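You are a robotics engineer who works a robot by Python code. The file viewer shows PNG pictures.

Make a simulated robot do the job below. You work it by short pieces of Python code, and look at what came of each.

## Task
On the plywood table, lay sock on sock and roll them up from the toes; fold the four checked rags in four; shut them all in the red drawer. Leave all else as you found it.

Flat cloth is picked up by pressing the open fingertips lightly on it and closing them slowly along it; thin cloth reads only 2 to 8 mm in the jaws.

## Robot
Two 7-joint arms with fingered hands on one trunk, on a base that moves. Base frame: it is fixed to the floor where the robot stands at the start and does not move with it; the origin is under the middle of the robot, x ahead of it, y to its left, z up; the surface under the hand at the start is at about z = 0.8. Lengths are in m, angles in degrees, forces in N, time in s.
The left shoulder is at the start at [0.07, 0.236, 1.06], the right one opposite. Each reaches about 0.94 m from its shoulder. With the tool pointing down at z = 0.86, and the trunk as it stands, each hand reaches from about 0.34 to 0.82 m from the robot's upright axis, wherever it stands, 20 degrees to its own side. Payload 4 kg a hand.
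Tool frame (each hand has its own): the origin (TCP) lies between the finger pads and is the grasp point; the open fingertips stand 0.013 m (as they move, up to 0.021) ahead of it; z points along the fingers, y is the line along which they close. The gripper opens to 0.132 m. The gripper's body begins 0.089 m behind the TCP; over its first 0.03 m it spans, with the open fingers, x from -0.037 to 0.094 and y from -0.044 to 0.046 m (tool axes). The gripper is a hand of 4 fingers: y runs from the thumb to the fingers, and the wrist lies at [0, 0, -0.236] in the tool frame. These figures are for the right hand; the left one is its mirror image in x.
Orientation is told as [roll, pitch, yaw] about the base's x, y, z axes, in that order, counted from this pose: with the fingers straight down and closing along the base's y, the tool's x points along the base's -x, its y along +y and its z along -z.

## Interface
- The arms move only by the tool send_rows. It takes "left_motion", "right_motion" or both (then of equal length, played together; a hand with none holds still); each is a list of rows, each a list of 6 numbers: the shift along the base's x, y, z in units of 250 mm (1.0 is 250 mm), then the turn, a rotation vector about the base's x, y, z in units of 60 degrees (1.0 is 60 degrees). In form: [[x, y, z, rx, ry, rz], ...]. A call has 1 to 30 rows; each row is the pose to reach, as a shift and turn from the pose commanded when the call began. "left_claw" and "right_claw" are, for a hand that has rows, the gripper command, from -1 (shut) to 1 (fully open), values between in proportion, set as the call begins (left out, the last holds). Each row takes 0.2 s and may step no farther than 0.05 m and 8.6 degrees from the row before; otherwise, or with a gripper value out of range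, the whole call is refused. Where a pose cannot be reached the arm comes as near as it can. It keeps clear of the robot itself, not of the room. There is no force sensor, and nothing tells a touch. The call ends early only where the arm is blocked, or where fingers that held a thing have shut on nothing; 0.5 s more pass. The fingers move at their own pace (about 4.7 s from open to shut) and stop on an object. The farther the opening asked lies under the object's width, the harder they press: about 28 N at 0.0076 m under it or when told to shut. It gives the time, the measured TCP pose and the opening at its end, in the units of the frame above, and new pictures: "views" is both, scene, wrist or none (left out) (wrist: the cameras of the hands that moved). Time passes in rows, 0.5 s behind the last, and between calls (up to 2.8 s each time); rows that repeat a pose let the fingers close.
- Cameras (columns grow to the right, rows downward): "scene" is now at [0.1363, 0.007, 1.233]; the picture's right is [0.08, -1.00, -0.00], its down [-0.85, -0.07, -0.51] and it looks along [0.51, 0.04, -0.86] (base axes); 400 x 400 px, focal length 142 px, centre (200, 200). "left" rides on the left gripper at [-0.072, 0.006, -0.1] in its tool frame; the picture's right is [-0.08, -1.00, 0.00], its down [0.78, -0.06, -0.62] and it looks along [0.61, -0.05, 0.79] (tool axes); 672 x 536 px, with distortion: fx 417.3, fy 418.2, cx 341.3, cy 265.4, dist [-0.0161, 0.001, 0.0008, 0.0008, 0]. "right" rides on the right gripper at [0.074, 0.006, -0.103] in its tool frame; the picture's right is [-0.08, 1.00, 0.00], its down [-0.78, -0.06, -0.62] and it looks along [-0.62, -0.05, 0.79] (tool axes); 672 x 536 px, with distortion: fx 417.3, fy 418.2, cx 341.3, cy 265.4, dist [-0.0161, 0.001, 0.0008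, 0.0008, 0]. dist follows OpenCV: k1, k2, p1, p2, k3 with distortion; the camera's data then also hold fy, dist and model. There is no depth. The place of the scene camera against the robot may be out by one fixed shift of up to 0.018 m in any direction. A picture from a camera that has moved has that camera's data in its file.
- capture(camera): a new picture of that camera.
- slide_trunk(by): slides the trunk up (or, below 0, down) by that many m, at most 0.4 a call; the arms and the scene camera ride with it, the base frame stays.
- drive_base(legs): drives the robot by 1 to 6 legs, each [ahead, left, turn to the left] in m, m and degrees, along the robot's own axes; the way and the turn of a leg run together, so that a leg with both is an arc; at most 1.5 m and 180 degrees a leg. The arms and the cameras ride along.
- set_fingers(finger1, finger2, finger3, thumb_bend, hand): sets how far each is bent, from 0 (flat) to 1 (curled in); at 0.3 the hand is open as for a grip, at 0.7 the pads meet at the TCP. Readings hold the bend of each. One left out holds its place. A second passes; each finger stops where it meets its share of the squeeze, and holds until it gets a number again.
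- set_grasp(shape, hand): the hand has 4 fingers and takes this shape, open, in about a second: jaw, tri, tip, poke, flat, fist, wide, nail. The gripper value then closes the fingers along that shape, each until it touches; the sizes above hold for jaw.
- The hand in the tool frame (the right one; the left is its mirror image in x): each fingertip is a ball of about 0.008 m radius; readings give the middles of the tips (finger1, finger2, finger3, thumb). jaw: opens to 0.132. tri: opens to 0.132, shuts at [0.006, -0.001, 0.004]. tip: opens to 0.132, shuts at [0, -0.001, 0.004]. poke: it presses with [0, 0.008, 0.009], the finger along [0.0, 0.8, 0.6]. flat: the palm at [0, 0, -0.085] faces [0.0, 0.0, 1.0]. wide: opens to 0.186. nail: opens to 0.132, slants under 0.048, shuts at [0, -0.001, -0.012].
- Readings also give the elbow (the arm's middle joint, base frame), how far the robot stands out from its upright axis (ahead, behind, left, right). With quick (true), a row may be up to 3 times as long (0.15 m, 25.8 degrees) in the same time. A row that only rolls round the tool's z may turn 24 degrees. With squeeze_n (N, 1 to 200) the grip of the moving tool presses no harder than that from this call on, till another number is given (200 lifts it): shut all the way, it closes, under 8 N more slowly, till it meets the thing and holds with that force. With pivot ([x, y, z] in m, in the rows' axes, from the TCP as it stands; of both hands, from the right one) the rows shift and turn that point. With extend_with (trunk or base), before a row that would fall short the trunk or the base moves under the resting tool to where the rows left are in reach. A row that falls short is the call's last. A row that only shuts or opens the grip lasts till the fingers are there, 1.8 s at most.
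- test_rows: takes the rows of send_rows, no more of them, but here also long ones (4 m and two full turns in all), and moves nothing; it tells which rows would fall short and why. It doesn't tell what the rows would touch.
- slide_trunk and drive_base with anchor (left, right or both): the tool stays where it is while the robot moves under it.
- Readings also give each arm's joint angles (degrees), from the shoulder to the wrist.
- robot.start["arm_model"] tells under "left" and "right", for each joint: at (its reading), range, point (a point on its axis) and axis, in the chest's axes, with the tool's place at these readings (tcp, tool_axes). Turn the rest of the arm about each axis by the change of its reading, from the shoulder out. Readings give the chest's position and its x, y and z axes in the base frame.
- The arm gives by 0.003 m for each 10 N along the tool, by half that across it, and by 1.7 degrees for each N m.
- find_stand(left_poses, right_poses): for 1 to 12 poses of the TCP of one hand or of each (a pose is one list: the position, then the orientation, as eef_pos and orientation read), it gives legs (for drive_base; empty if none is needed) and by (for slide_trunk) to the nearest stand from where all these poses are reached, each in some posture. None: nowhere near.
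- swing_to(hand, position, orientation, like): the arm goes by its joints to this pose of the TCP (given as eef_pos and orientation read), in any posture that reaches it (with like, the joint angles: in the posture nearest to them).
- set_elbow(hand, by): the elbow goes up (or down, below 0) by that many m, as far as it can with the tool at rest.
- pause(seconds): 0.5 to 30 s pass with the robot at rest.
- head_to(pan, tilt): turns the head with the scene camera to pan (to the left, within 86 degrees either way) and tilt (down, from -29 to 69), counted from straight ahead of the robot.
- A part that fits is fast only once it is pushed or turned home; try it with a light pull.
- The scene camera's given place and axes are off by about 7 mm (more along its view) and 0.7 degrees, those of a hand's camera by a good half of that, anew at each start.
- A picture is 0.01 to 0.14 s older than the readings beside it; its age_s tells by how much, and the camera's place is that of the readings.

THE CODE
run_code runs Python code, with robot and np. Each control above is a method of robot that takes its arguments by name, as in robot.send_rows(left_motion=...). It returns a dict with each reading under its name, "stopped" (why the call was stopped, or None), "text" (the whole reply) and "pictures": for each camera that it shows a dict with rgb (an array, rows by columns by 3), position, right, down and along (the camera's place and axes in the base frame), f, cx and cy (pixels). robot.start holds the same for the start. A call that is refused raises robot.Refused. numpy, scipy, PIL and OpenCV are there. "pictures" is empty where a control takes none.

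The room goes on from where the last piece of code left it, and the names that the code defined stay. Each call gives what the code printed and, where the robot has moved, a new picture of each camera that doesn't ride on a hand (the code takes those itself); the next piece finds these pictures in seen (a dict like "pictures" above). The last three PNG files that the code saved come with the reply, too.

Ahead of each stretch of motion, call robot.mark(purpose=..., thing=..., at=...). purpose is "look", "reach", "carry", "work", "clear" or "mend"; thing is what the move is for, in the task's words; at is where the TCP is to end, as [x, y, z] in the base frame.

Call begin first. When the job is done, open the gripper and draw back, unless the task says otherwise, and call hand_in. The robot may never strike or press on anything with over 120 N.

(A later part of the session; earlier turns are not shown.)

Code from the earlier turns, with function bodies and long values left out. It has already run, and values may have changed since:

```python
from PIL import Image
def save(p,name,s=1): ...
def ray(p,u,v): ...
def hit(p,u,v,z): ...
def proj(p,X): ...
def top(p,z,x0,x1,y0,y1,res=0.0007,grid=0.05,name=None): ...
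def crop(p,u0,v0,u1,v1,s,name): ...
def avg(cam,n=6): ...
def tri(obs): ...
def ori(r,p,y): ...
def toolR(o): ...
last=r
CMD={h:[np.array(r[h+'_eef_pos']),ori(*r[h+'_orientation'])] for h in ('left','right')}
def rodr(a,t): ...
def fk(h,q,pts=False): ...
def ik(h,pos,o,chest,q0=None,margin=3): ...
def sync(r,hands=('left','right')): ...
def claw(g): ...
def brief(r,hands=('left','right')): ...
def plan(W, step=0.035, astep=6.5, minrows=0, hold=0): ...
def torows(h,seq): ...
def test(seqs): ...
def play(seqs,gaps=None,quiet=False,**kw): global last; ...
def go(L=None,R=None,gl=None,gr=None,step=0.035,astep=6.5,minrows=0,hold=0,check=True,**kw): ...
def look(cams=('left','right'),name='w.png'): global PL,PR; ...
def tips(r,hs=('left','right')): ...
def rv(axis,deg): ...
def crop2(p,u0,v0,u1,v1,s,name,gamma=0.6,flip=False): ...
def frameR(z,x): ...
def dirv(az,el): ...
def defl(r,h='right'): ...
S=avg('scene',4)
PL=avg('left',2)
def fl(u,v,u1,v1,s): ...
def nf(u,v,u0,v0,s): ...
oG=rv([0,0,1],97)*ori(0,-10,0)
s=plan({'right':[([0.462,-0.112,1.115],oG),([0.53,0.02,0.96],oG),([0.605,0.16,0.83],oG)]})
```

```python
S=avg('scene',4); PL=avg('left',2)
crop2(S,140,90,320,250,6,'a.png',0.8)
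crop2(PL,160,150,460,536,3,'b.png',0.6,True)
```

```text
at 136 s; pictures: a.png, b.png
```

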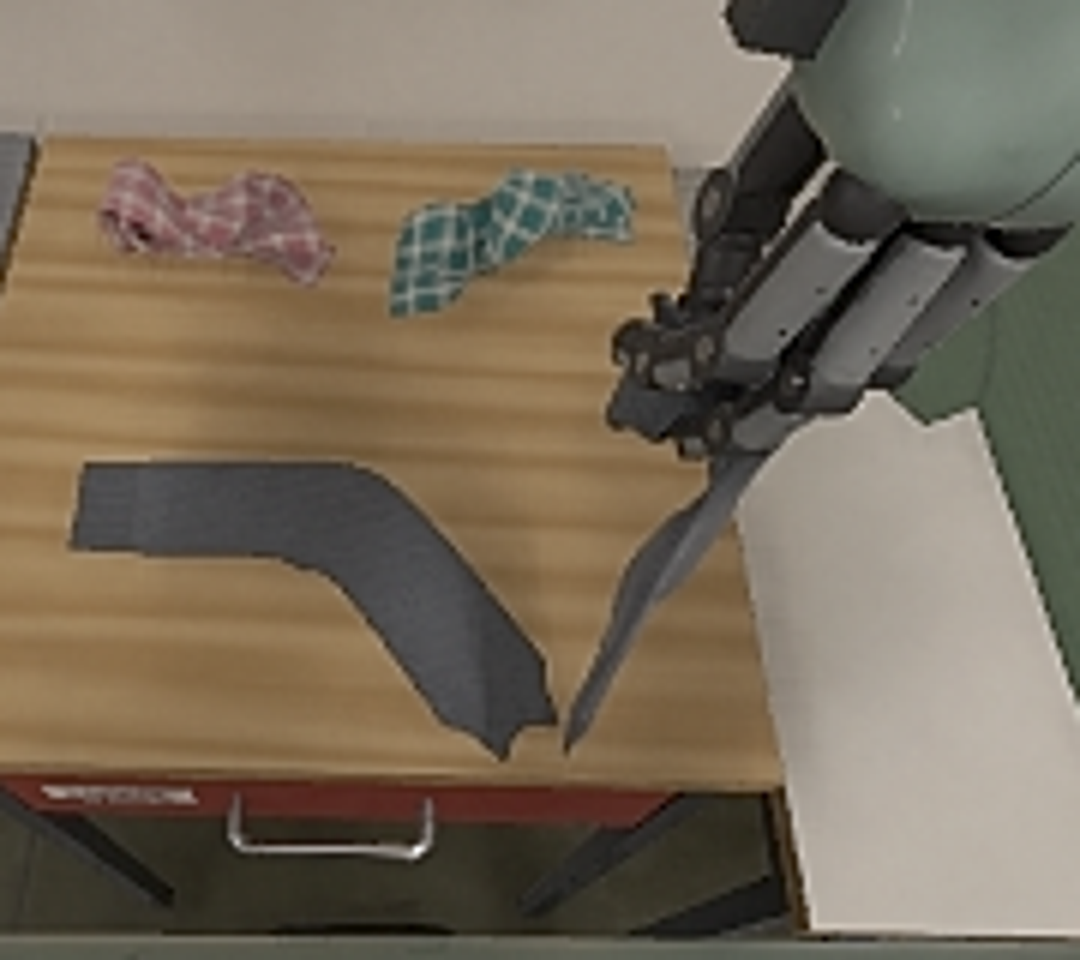

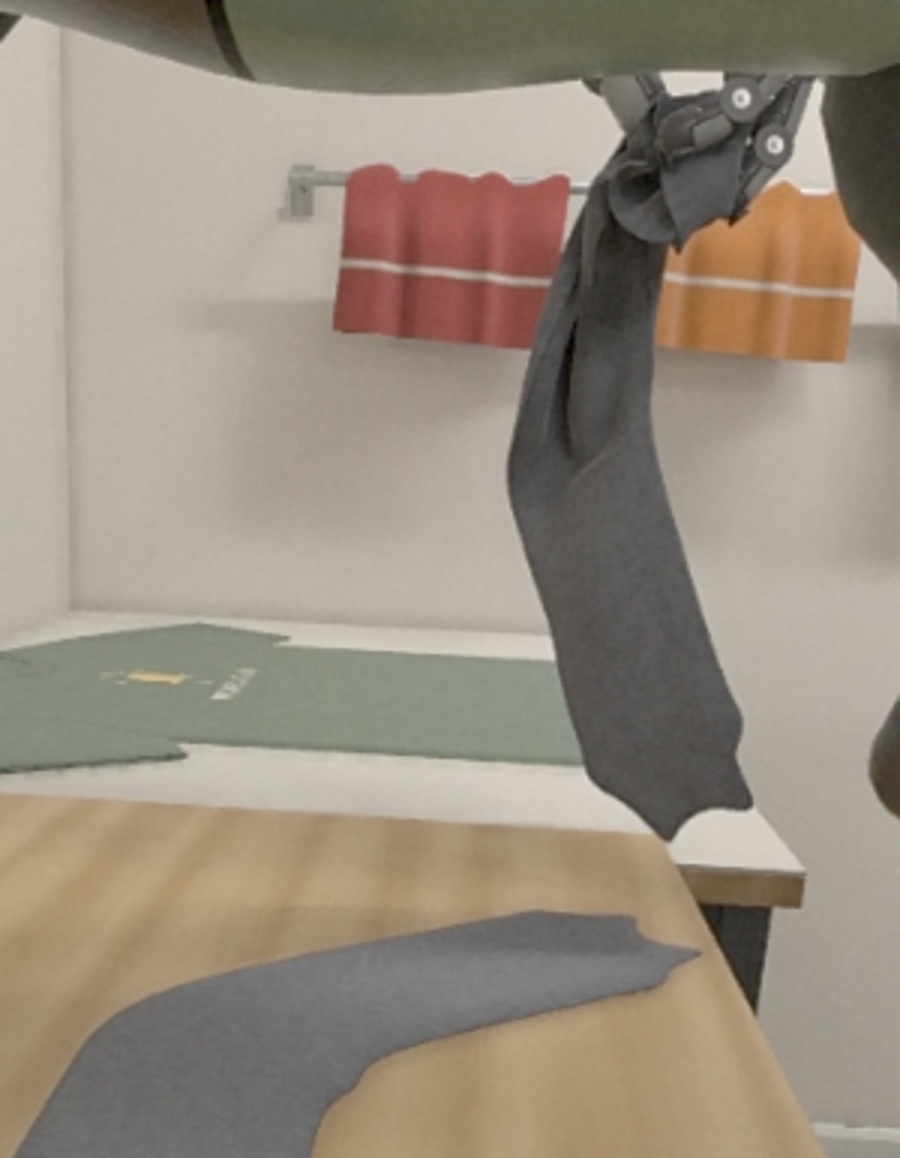

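```python
a=tri([(S,*nf(568,754,140,90,6)),(PL,*fl(752,806,460,536,3))]); print('hang inner',a)
b=tri([(S,*nf(503,761,140,90,6)),(PL,*fl(701,953,460,536,3))]); print('near inner',b)
c=tri([(S,*nf(558,723,140,90,6)),(PL,*fl(636,917,460,536,3))]); print('near outer',c)
# outer spike of the hanging sock: on the vertical plane through the inner spike and the scene camera
n=np.cross(a[0]-S['position'],[0,0,1]); d=ray(PL,*fl(670,842,460,536,3)); o=PL['position']
print('hang outer',o+d*((a[0]-o)@n)/(d@n))
for uv in [(508,480),(652,420)]:
    d=ray(PL,*fl(*uv,460,536,3)); print(o+d*((a[0]-o)@n)/(d@n))
```

```text
hang inner (array([ 0.4049, -0.1209,  0.8542]), [array([-0.3,  0.7]), array([1.9, 1. ])])
near inner (array([ 0.4223, -0.0934,  0.7931]), [array([ 0., -0.]), array([-0. , -0.1])])
near outer (array([ 0.4467, -0.1316,  0.7943]), [array([-0.2,  0.5]), array([1.5, 0.8])])
hang outer [ 0.43127035 -0.1419171   0.82730239]
[ 0.5158487  -0.20932582  0.9826538 ]
[ 0.45802719 -0.16324223  1.01286496]
at 136 s; pictures: none, as the robot has not moved
```

```python
oH=rv([0,0,1],108)*ori(0,-10,0)
tv=dirv(63,0); P0=np.array([0.471,-0.099,1.086])
r=go(R=[([0.466,-0.107,1.103],oH),(P0,oH),(P0+tv*0.05-[0,0,0.04],oH),(P0+tv*0.135-[0,0,0.125],oH)],step=[0.006,0.008,0.012,0.015],astep=3.5)
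S=avg('scene',4); PL=avg('left',2)
crop2(S,140,130,280,240,7,'a.png',0.8)
crop2(PL,160,130,520,480,3,'b.png',0.6,True)
```

```text
right [0.5309 0.0216 0.9617] [0.0, -10.1, 108.3] err [-1.4  0.3  0.7] gap 0.0 q [126.8, 15.2, -114.2, 118.7, -49.9, 25.3, -1.4]
at 140 s; pictures: scene, a.png, b.png
```

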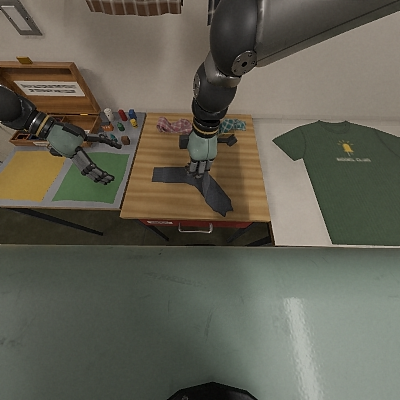

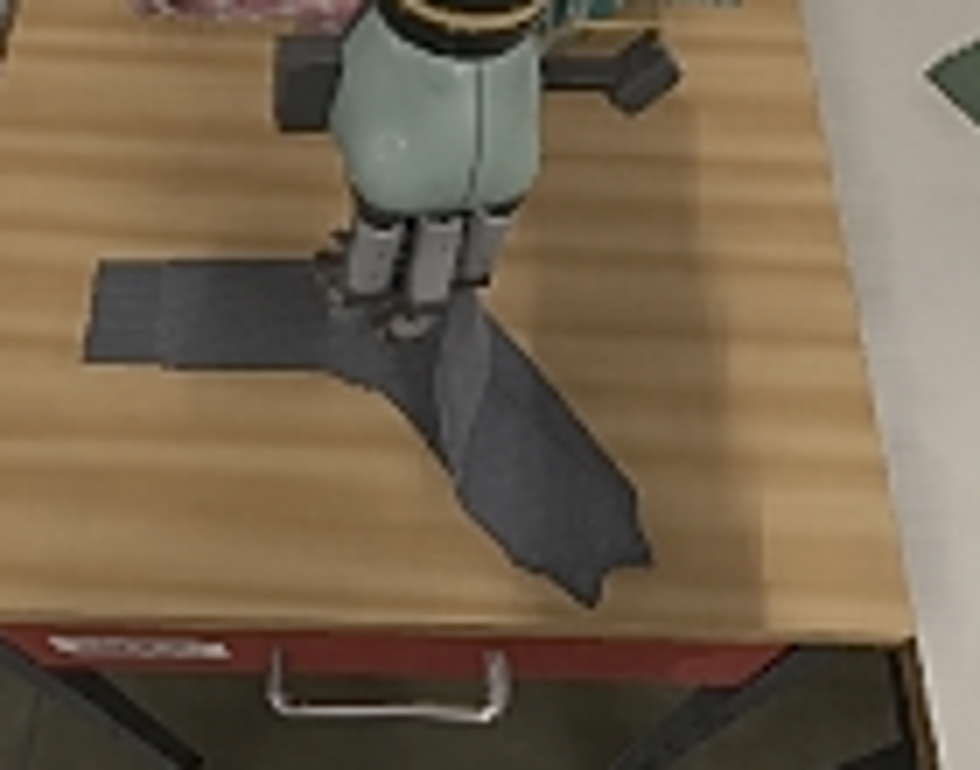

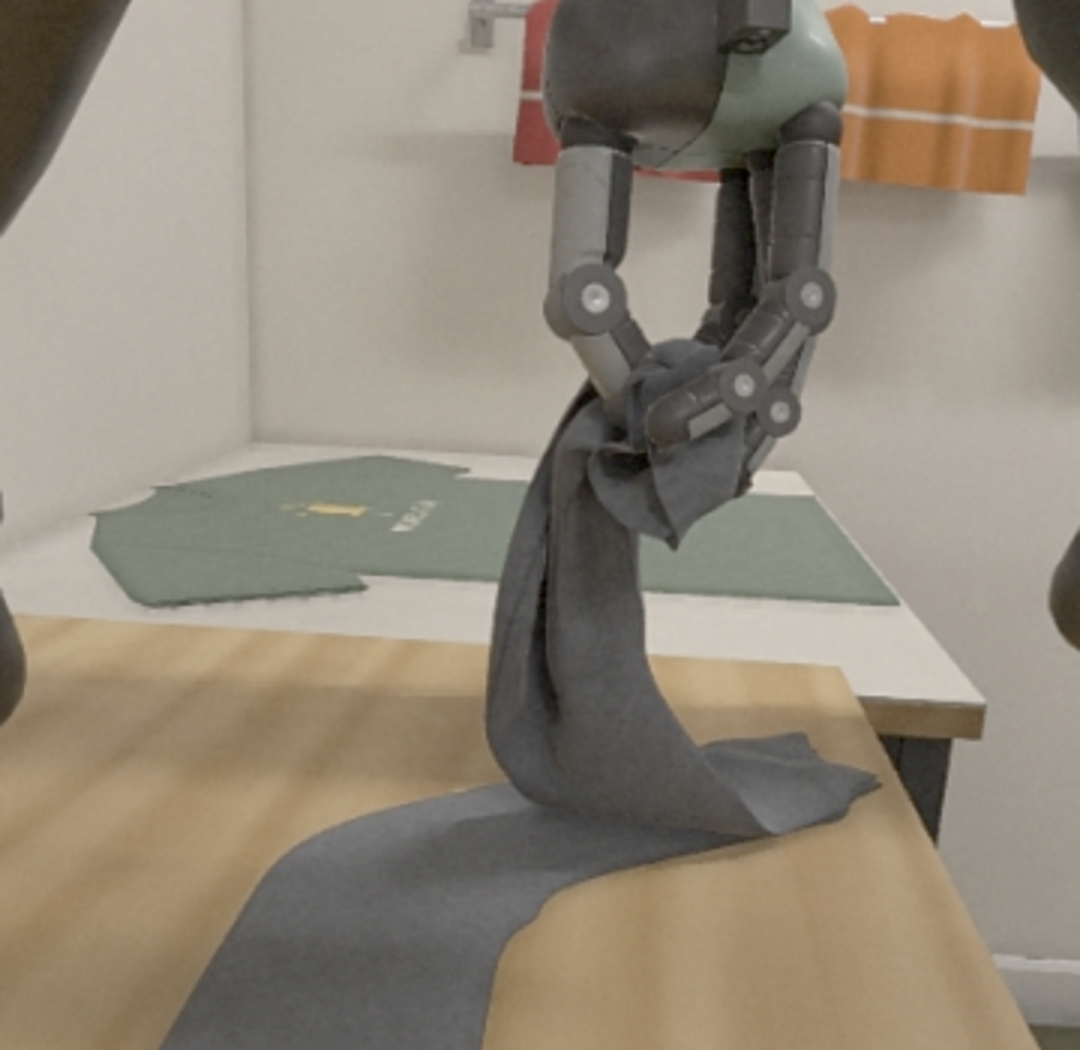

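```python
robot.mark(purpose="carry",thing="the far sock onto the near sock",at=[0.615,0.125,0.835])
r=go(R=[([0.585,0.065,0.895],ori(0,0,108)),([0.615,0.125,0.838],ori(0,0,105))],step=0.015,astep=3.5)
S=avg('scene',4); PL=avg('left',2); PR=avg('right',2)
crop2(S,140,130,280,240,7,'a.png',0.8)
crop2(PL,160,60,560,420,2.5,'b.png',0.6,True)
crop2(PR,0,0,672,536,1.3,'c.png',0.6)
```

```text
right [0.6139 0.1255 0.8385] [0.1, -0.1, 104.9] err [-1.1  0.5  0.5] gap 0.0 q [110.4, -14.4, -122.3, 81.1, -55.2, 24.9, -7.2]
at 143 s; pictures: scene, a.png, b.png, c.png
```

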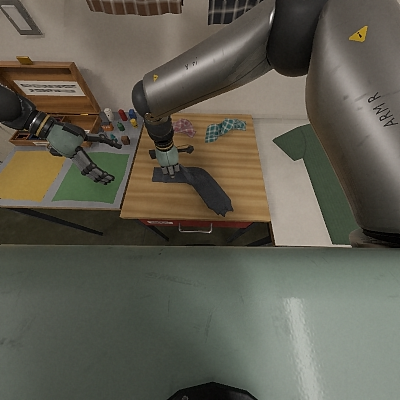

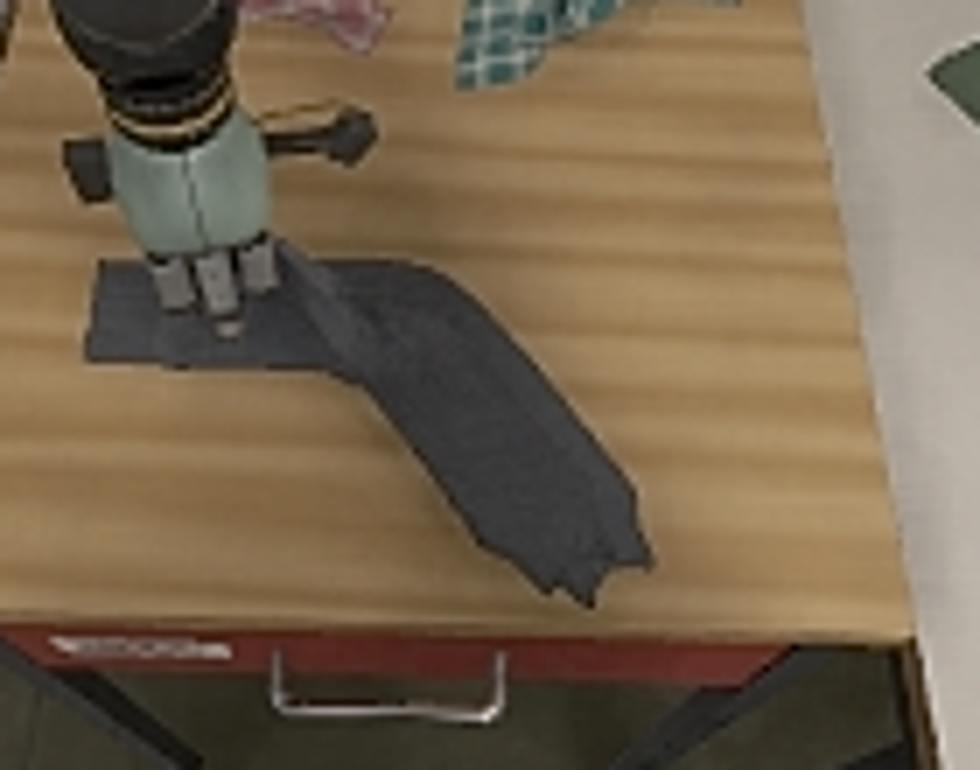

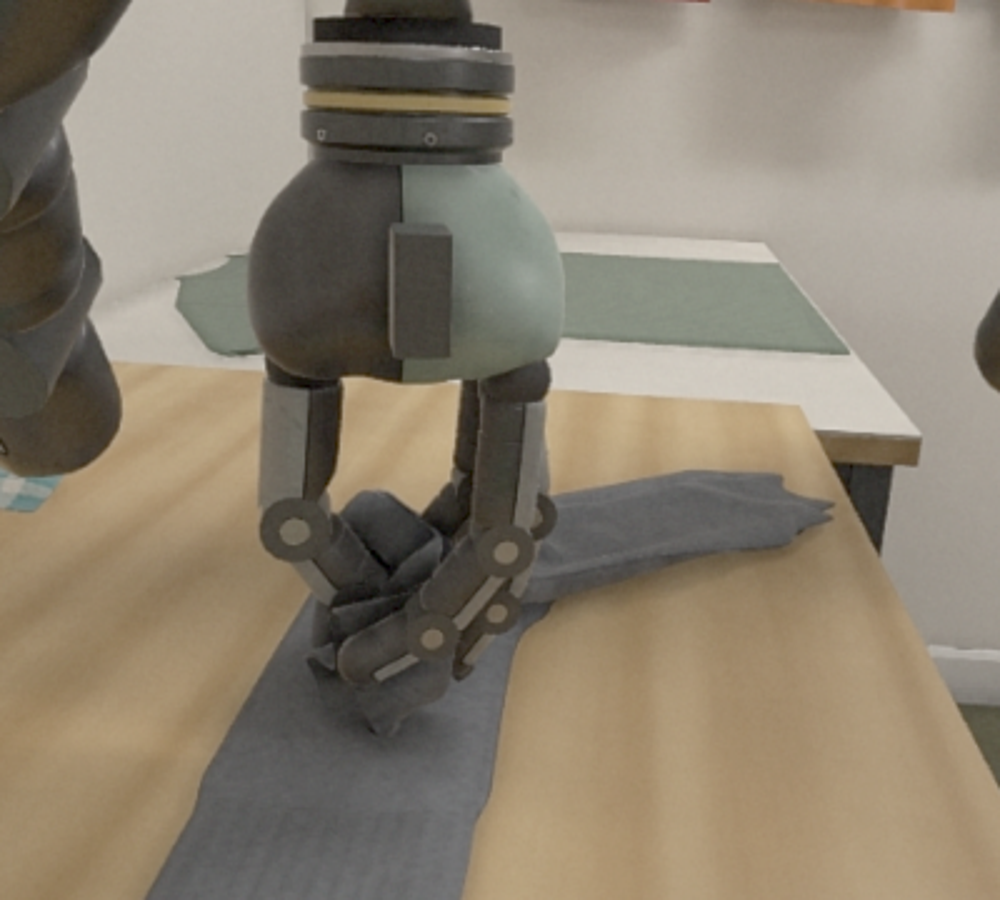

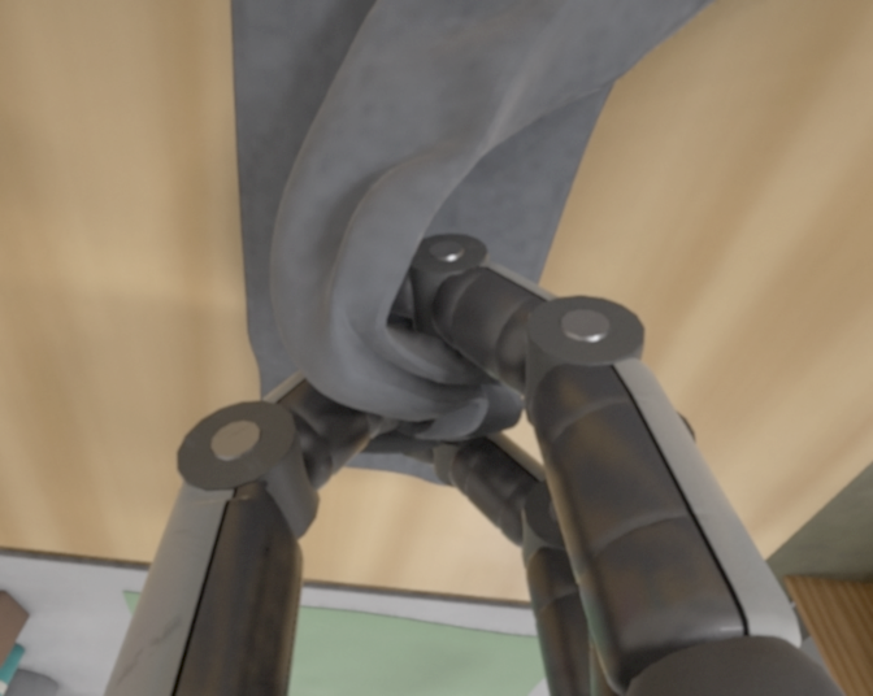

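```python
robot.mark(purpose="clear",thing="the upper sock's cuff",at=[0.62,0.15,0.88])
p=CMD['right'][0].copy(); o=CMD['right'][1]
seq=[(p+[0.001*k,-0.0008*k,0],o) for k in range(1,7)]
q=seq[-1][0]
seq+=[(q+[0,0.004*k,0],o) for k in range(1,8)]
q=seq[-1][0]
seq+=[(q+[0,-0.004*k*k/3,0.014*k],o) for k in range(1,5)]
r=play({'right':seq},{'right':0.10})
PL=avg('left',2); PR=avg('right',2)
crop2(PL,160,60,560,420,2.5,'b.png',0.6,True)
crop2(PR,0,0,672,536,1.3,'c.png',0.6)
```

```text
right [0.6196 0.1268 0.8958] [0.0, -0.2, 105.0] err [-1.4 -0.1  1.8] gap 0.0974 q [113.9, -12.4, -116.2, 80.3, -62.1, 27.9, -10.6]
at 147 s; pictures: scene, b.png, c.png
```

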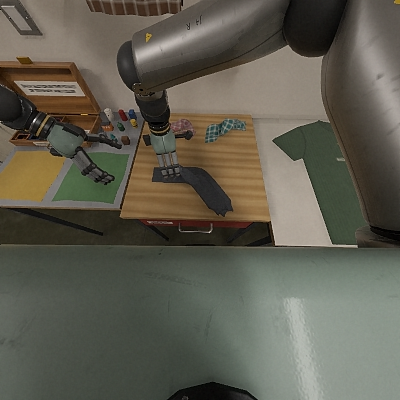

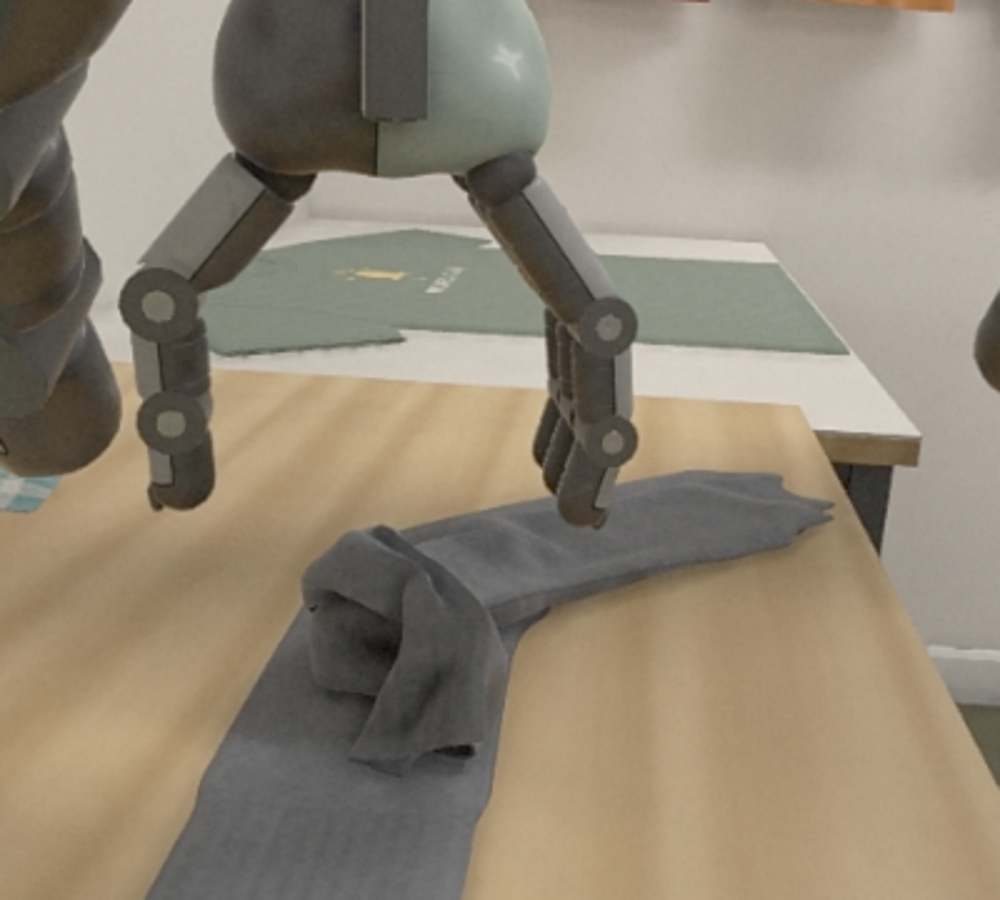

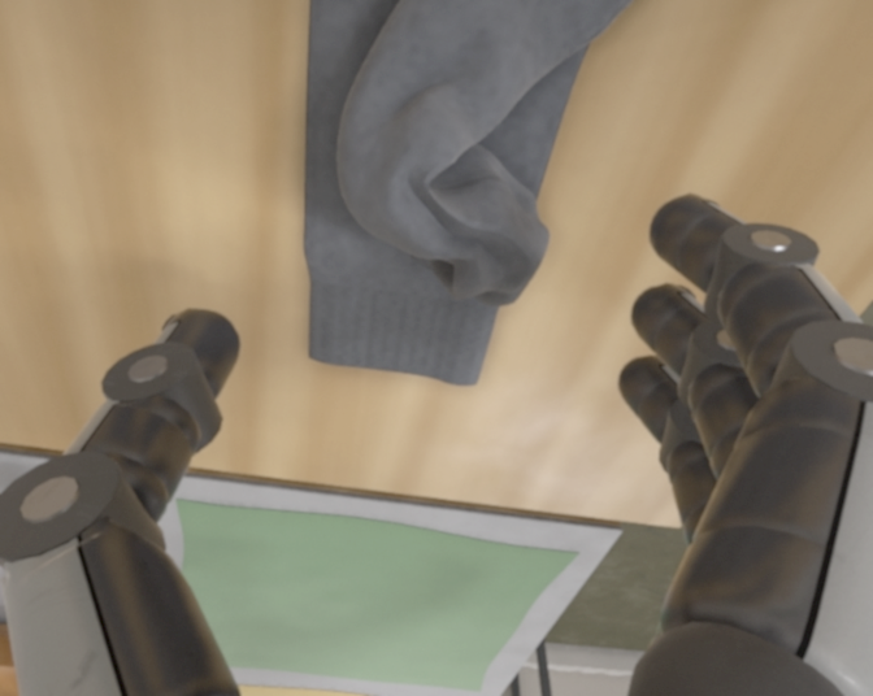

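```python
PL=avg('left',10); PR=avg('right',10)
def enh(p,u0,v0,u1,v1,s,name,flip=False,lo=1,hi=80):
    a=p['rgb'][v0:v1,u0:u1].astype(float); g=a.mean(2); l,h=np.percentile(g,[lo,hi])
    a=np.clip((a-l)/(h-l),0,1)**0.8*235
    if flip: a=a[::-1,::-1]
    im=Image.fromarray(np.ascontiguousarray(a).astype(np.uint8)); im.resize((int(im.width*s),int(im.height*s)),Image.BICUBIC).save(name)
enh(PL,340,90,460,230,7,'a.png',True,hi=70)
enh(PR,220,0,500,300,3.3,'b.png',hi=62)
```

```text
at 147 s; pictures: a.png, b.png
```

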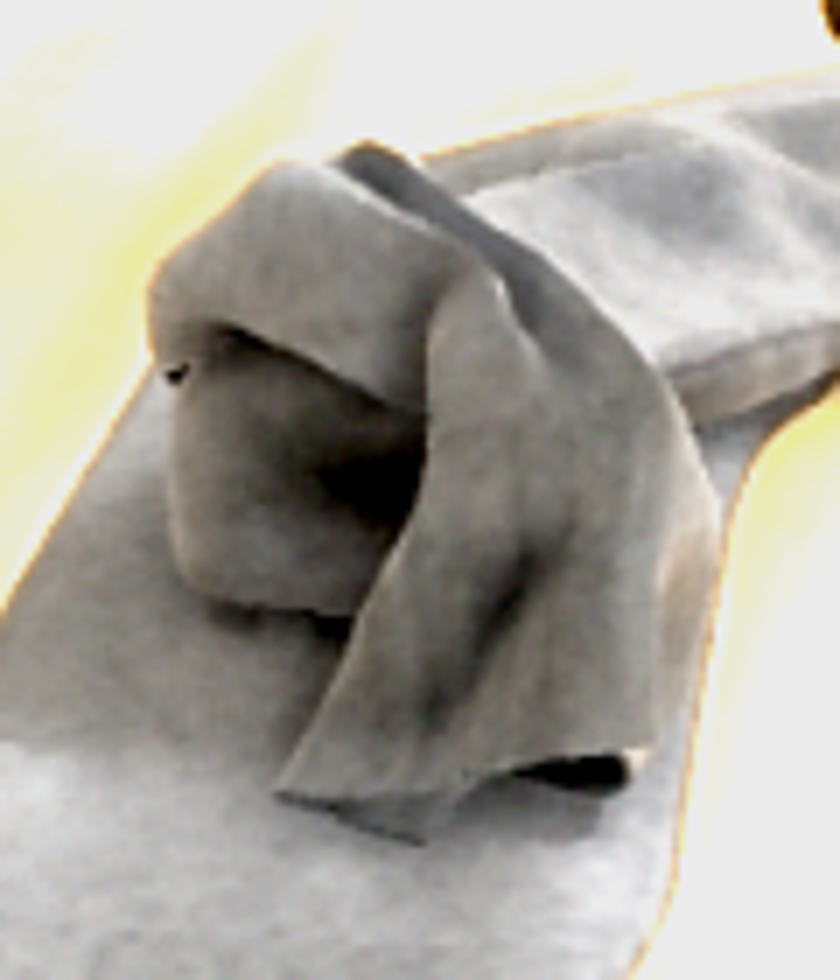

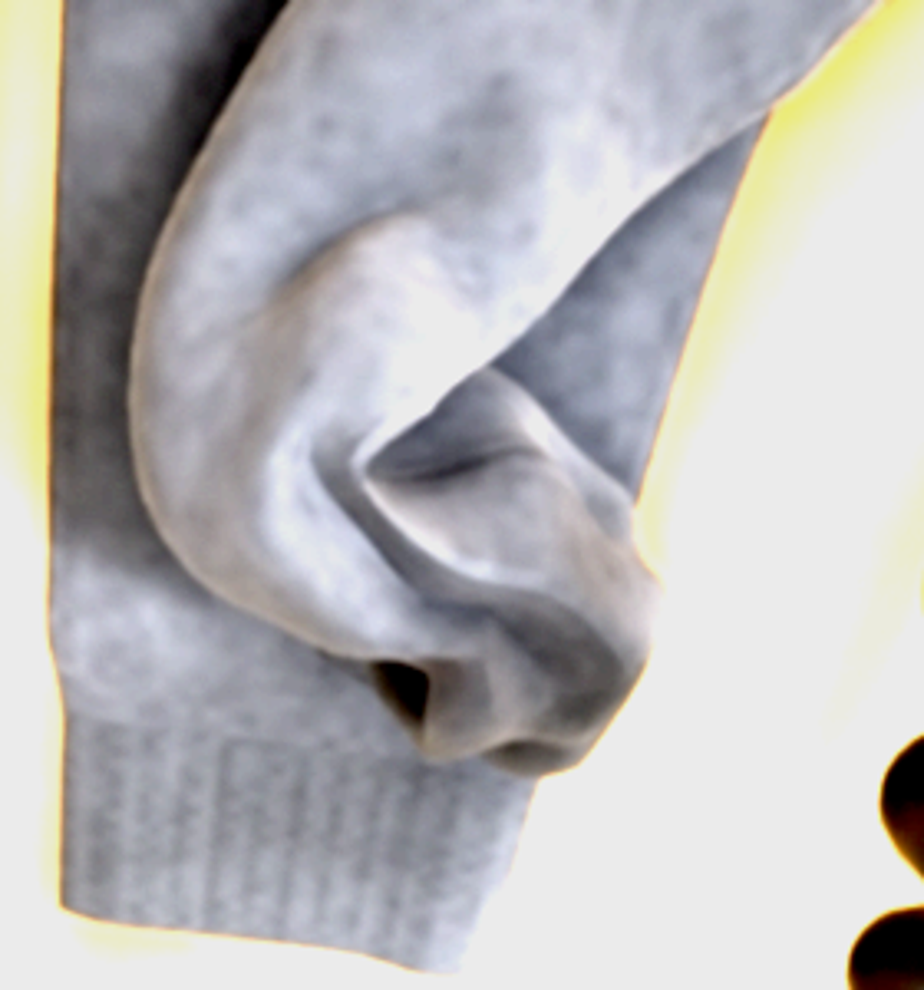

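```python
for uv in [(277,795),(425,843),(640,760)]: print(hit(PL,*fl(*uv,460,230,7),0.801).round(3))
robot.mark(purpose="reach",thing="the upper sock's cuff",at=[0.607,0.155,0.85])
r=go(R=[([0.58,0.04,0.88],ori(0,0,115)),([0.545,-0.03,0.828],ori(0,0,125))],L=[([0.59,0.23,0.92],rv([1,0,0],-20)*ori(0,0,90)),([0.607,0.165,0.86],ori(0,0,90))],gl=0.05,step=0.02,minrows=12)
PL=avg('left',4); PR=avg('right',4)
crop2(PL,0,0,672,536,1.3,'a.png',0.6); crop2(PR,0,0,672,536,1.3,'b.png',0.6)
im=top(PL,0.803,0.53,0.70,0.02,0.25,res=0.0003); Image.fromarray((255*(im/255.)**0.6).astype(np.uint8)).save('c.png')
```

```text
[0.618 0.154 0.801]
[0.601 0.159 0.801]
[0.58  0.142 0.801]
left [0.605  0.1644 0.8616] [-0.1, 0.1, 90.0] err [-2.  -0.6  1.6] gap 0.0509 q [109.3, 34.5, -116.1, 114.2, -70.0, 8.2, -12.5]
right [ 0.5443 -0.0305  0.8286] [0.2, 0.0, 124.8] err [-0.7 -0.5  0.6] gap 0.0974 q [113.1, 9.6, -123.3, 116.0, -54.6, 8.6, -22.5]
at 151 s; pictures: scene, a.png, b.png, c.png
```

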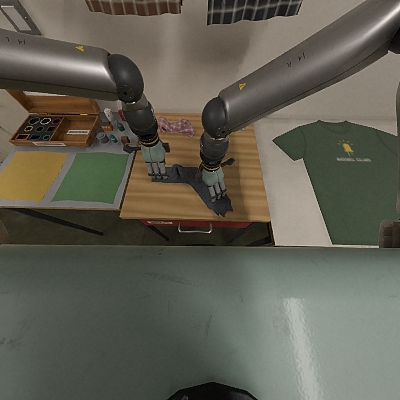

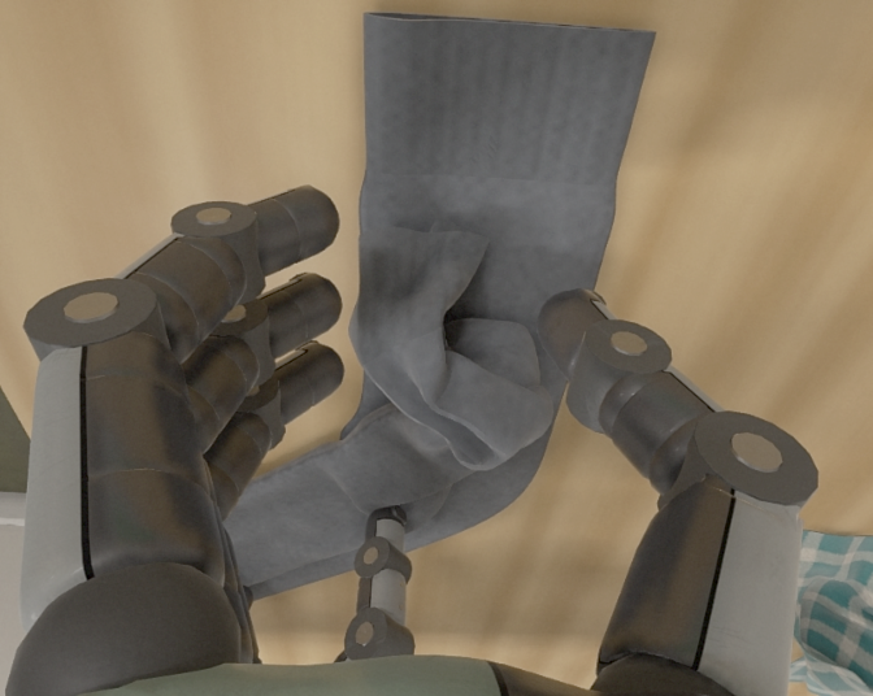

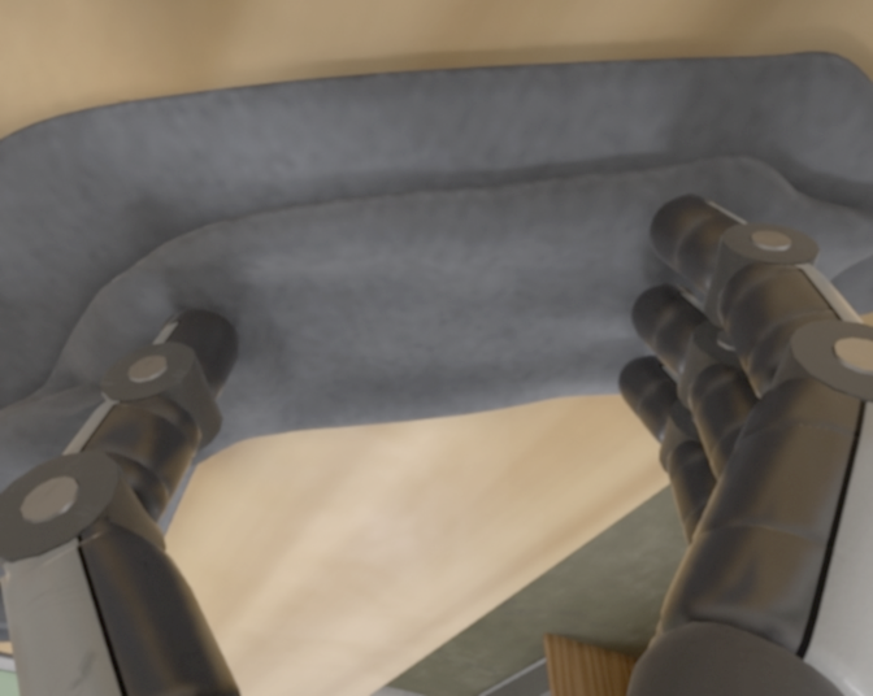

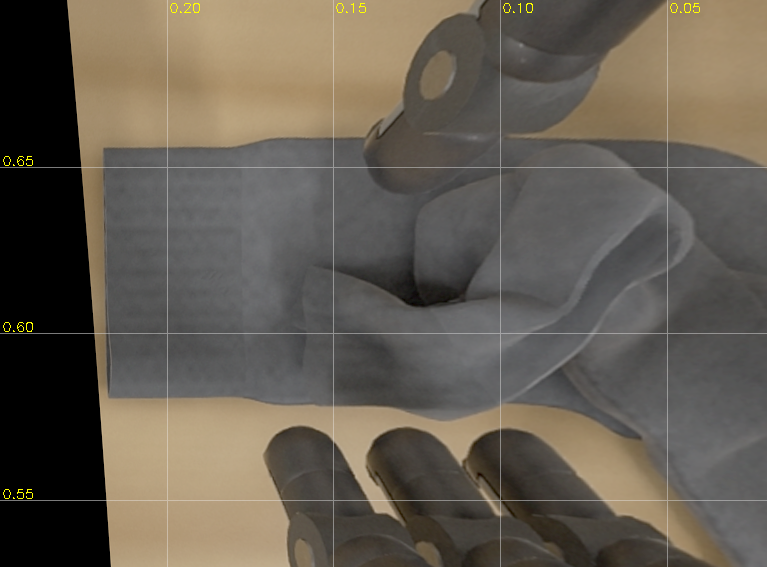

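```python
r=go(R=[([0.545,-0.03,0.8205],None)],L=[([0.600,0.143,0.8165],None)],minrows=4)
r=go(R=[([0.545,-0.03,0.818],None)],L=[([0.600,0.143,0.814],None)],minrows=1)
```

```text
left [0.5983 0.1424 0.8179] [-0.1, 0.1, 90.0] err [-1.7 -0.6  1.4] gap 0.0509 q [103.6, 30.8, -116.9, 112.5, -67.3, 3.1, -10.3]
right [ 0.5432 -0.03    0.8213] [0.2, 0.0, 124.8] err [-1.8  0.   0.8] gap 0.0974 q [112.1, 9.3, -123.6, 115.7, -54.4, 7.7, -22.5]
left [0.5984 0.1424 0.8155] [-0.1, 0.1, 90.0] err [-1.6 -0.6  1.5] gap 0.0509 q [103.4, 30.7, -117.0, 112.4, -67.1, 2.9, -10.4]
right [ 0.5434 -0.0297  0.8195] [0.3, 0.0, 124.8] err [-1.6  0.3  1.5] gap 0.0974 q [111.9, 9.1, -123.7, 115.5, -54.4, 7.6, -22.6]
at 153 s; pictures: scene
```

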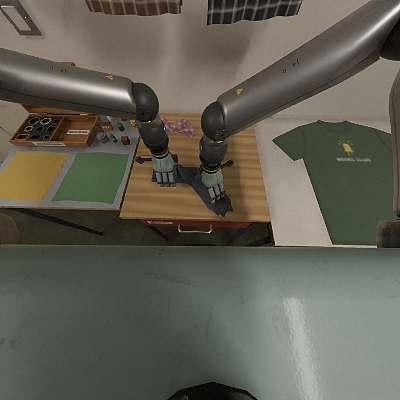

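```python
robot.mark(purpose="work",thing="the upper sock's foot",at=[0.555,-0.046,0.8165])
r=go(R=[([0.545,-0.03,0.8165],None),([0.555,-0.046,0.8165],None)],L=[(None,None),(None,None)],gl=0,step=[0.0015,0.003],hold=3,squeeze_n=8); tips(r)
PL=avg('left',2); PR=avg('right',2)
Image.fromarray((255*(np.hstack([PL['rgb'],PR['rgb']])/255.)**0.6).astype(np.uint8)).save('w.png')
```

```text
left [0.5983 0.1425 0.8158] [-0.1, 0.1, 90.0] err [-1.7 -0.5  1.8] gap 0.0 q [103.4, 30.7, -117.0, 112.4, -67.1, 2.9, -10.4]
right [ 0.5522 -0.0449  0.8188] [0.4, -0.1, 124.8] err [-2.8  1.1  2.3] gap 0.0998 q [112.7, 11.0, -125.7, 115.4, -53.2, 8.1, -24.9]
   left bend [0.73, 0.7, 0.73, 0.69] tips [[-1.0, 5.3], [4.2, 7.4], [0.3, 4.8], [-14.1, 5.7]]
   right bend [0.4, 0.4, 0.4, 0.4] tips [[57.6, 4.5], [58.3, 4.7], [57.1, 4.6], [-60.6, 3.5]]
at 157 s; pictures: scene, w.png
```

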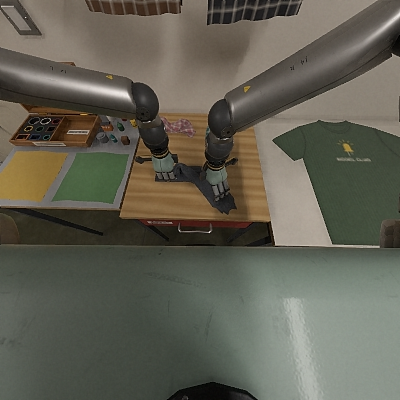

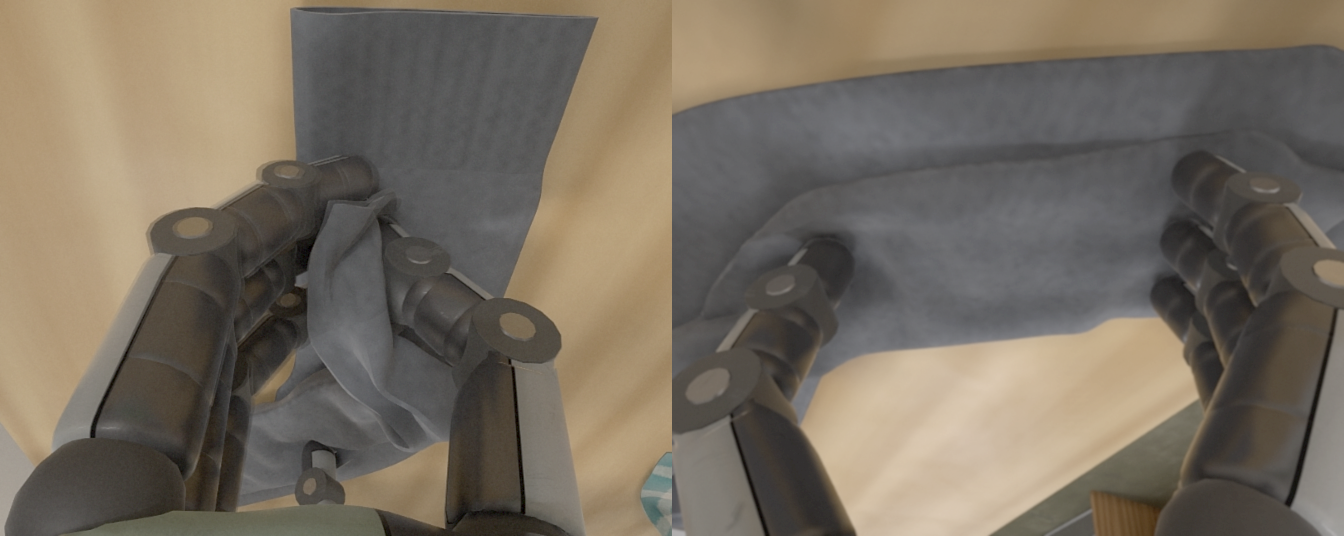

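```python
robot.mark(purpose="work",thing="the upper sock's leg",at=[0.622,0.19,0.85])
r=go(L=[([0.607,0.152,0.865],None),([0.622,0.185,0.862],None)],step=0.012); tips(r,['left'])
PL=avg('left',2); PR=avg('right',2)
Image.fromarray((255*(np.hstack([PL['rgb'],PR['rgb']])/255.)**0.6).astype(np.uint8)).save('w.png')
S=avg('scene',6); crop2(S,135,135,255,235,8,'a.png',0.7)
```

```text
left [0.6201 0.185  0.8633] [0.0, 0.1, 90.0] err [-1.9  0.   1.3] gap 0.0 q [109.6, 36.5, -116.8, 111.4, -70.4, 9.1, -17.2]
   left bend [0.75, 0.7, 0.74, 0.69] tips [[-4.7, 3.1], [6.4, 7.1], [-2.5, 4.6], [-12.9, 4.2]]
at 159 s; pictures: scene, w.png, a.png
```

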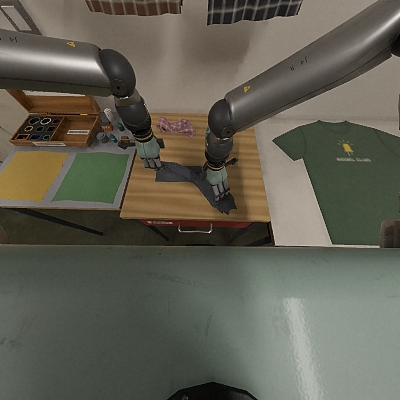

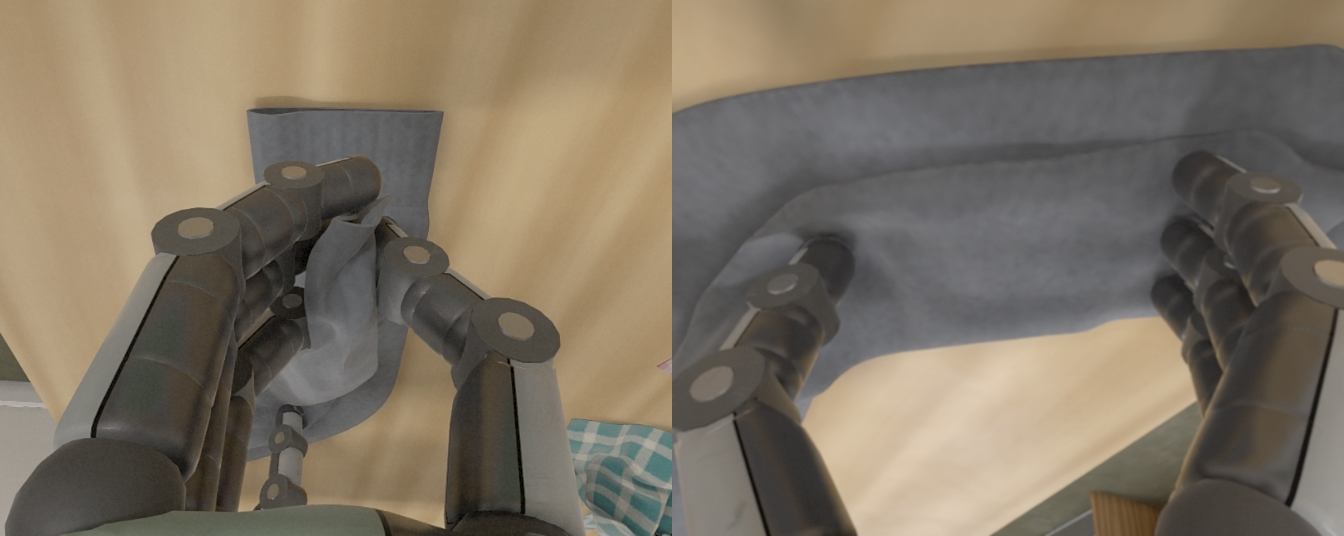

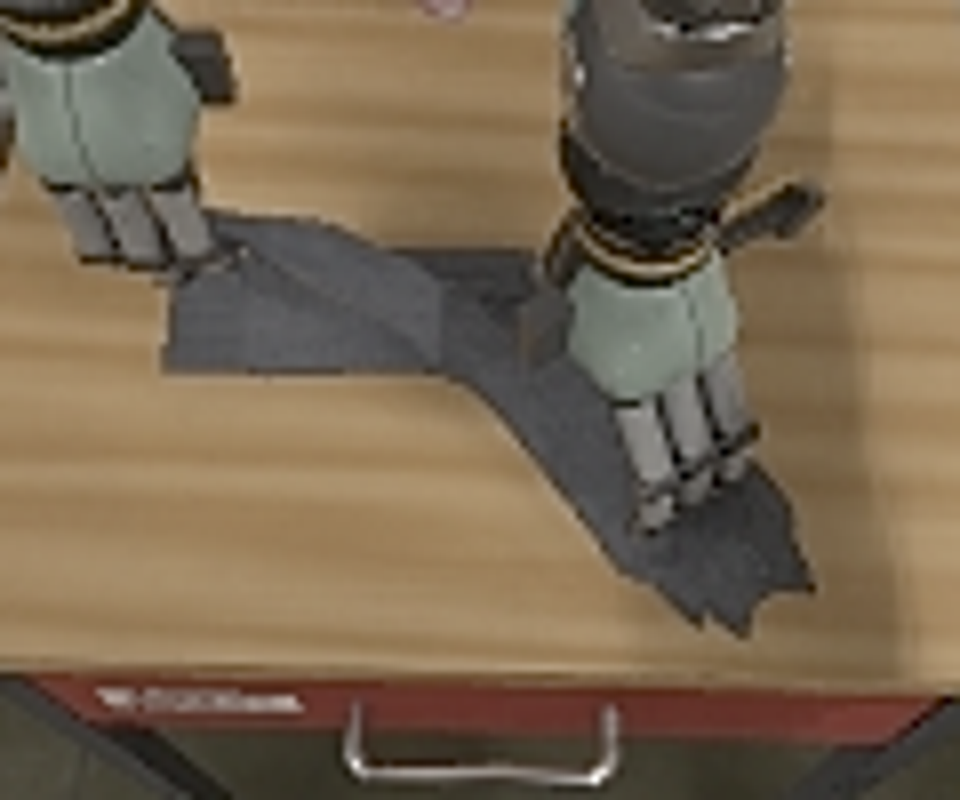

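```python
r=go(L=[([0.622,0.205,0.836],None)],step=0.01)
robot.mark(purpose="clear",thing="the upper sock's cuff",at=[0.622,0.21,0.88])
p=CMD['left'][0].copy(); o=CMD['left'][1]
seq=[(p,o)]*9+[(p+[0,0.002*k,0.012*k],o) for k in range(1,5)]
r=play({'left':seq},{'left':0.085})
PL=avg('left',4)
crop2(PL,0,0,672,536,1.5,'w.png',0.6)
S=avg('scene',6); crop2(S,135,135,255,235,8,'a.png',0.7)
```

```text
left [0.6193 0.2048 0.8369] [0.0, 0.1, 90.0] err [-2.7 -0.2  0.9] gap 0.0 q [107.1, 38.9, -118.8, 110.8, -68.7, 6.1, -20.3]
left [0.6202 0.2131 0.8859] [-0.1, 0.1, 90.0] err [-1.8  0.1  1.9] gap 0.0829 q [113.2, 40.7, -117.5, 112.6, -72.2, 11.3, -20.4]
at 164 s; pictures: scene, w.png, a.png
```

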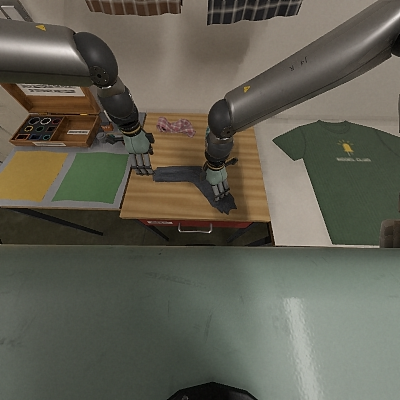

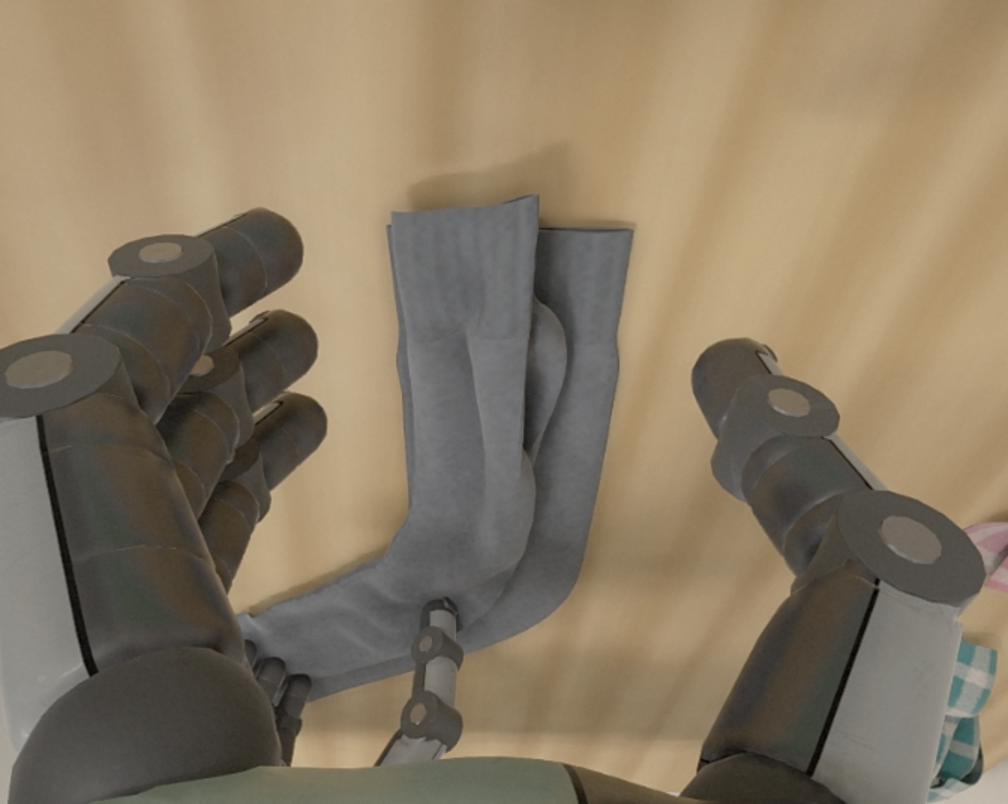

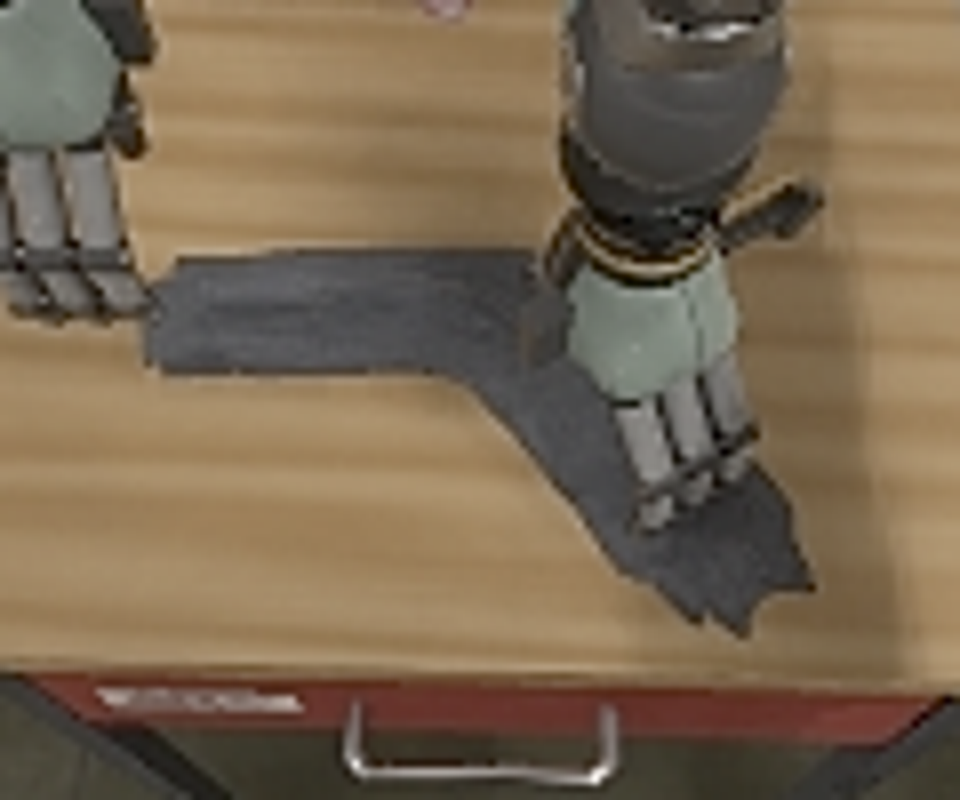

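```python
robot.mark(purpose="work",thing="the upper sock's leg",at=[0.69,0.16,0.818])
r=go(L=[([0.662,0.17,0.85],None),([0.666,0.165,0.822],None),([0.672,0.165,0.816],None),([0.695,0.165,0.815],None)],step=[0.02,0.012,0.005,0.006])
A=robot.capture(camera='left')['pictures']['left']
robot.mark(purpose="clear",thing="the socks",at=[0.63,0.2,0.89])
r=go(L=[([0.695,0.17,0.85],None),([0.635,0.20,0.89],None)],R=[([0.55,-0.05,0.85],None),([0.50,-0.09,0.89],None)],step=0.025)
PL=avg('left',3);PR=avg('right',3)
Image.fromarray((255*(np.hstack([PL['rgb'],PR['rgb']])/255.)**0.6).astype(np.uint8)).save('w.png')
S=avg('scene',6); crop2(S,135,135,255,235,8,'a.png',0.7)
```

```text
left [0.6931 0.1645 0.8161] [0.1, 0.0, 90.0] err [-1.9 -0.5  1.1] gap 0.0832 q [102.4, 26.6, -118.6, 91.0, -66.7, 10.5, -26.1]
left [0.6329 0.1996 0.8916] [-0.2, 0.1, 90.0] err [-2.1 -0.4  1.6] gap 0.0846 q [112.5, 38.0, -116.1, 109.5, -72.8, 12.3, -20.6]
right [ 0.4981 -0.09    0.892 ] [0.0, 0.0, 125.2] err [-1.9 -0.   2. ] gap 0.0997 q [123.5, 21.4, -121.1, 132.6, -56.6, 11.6, -19.1]
at 168 s; pictures: scene, w.png, a.png
```

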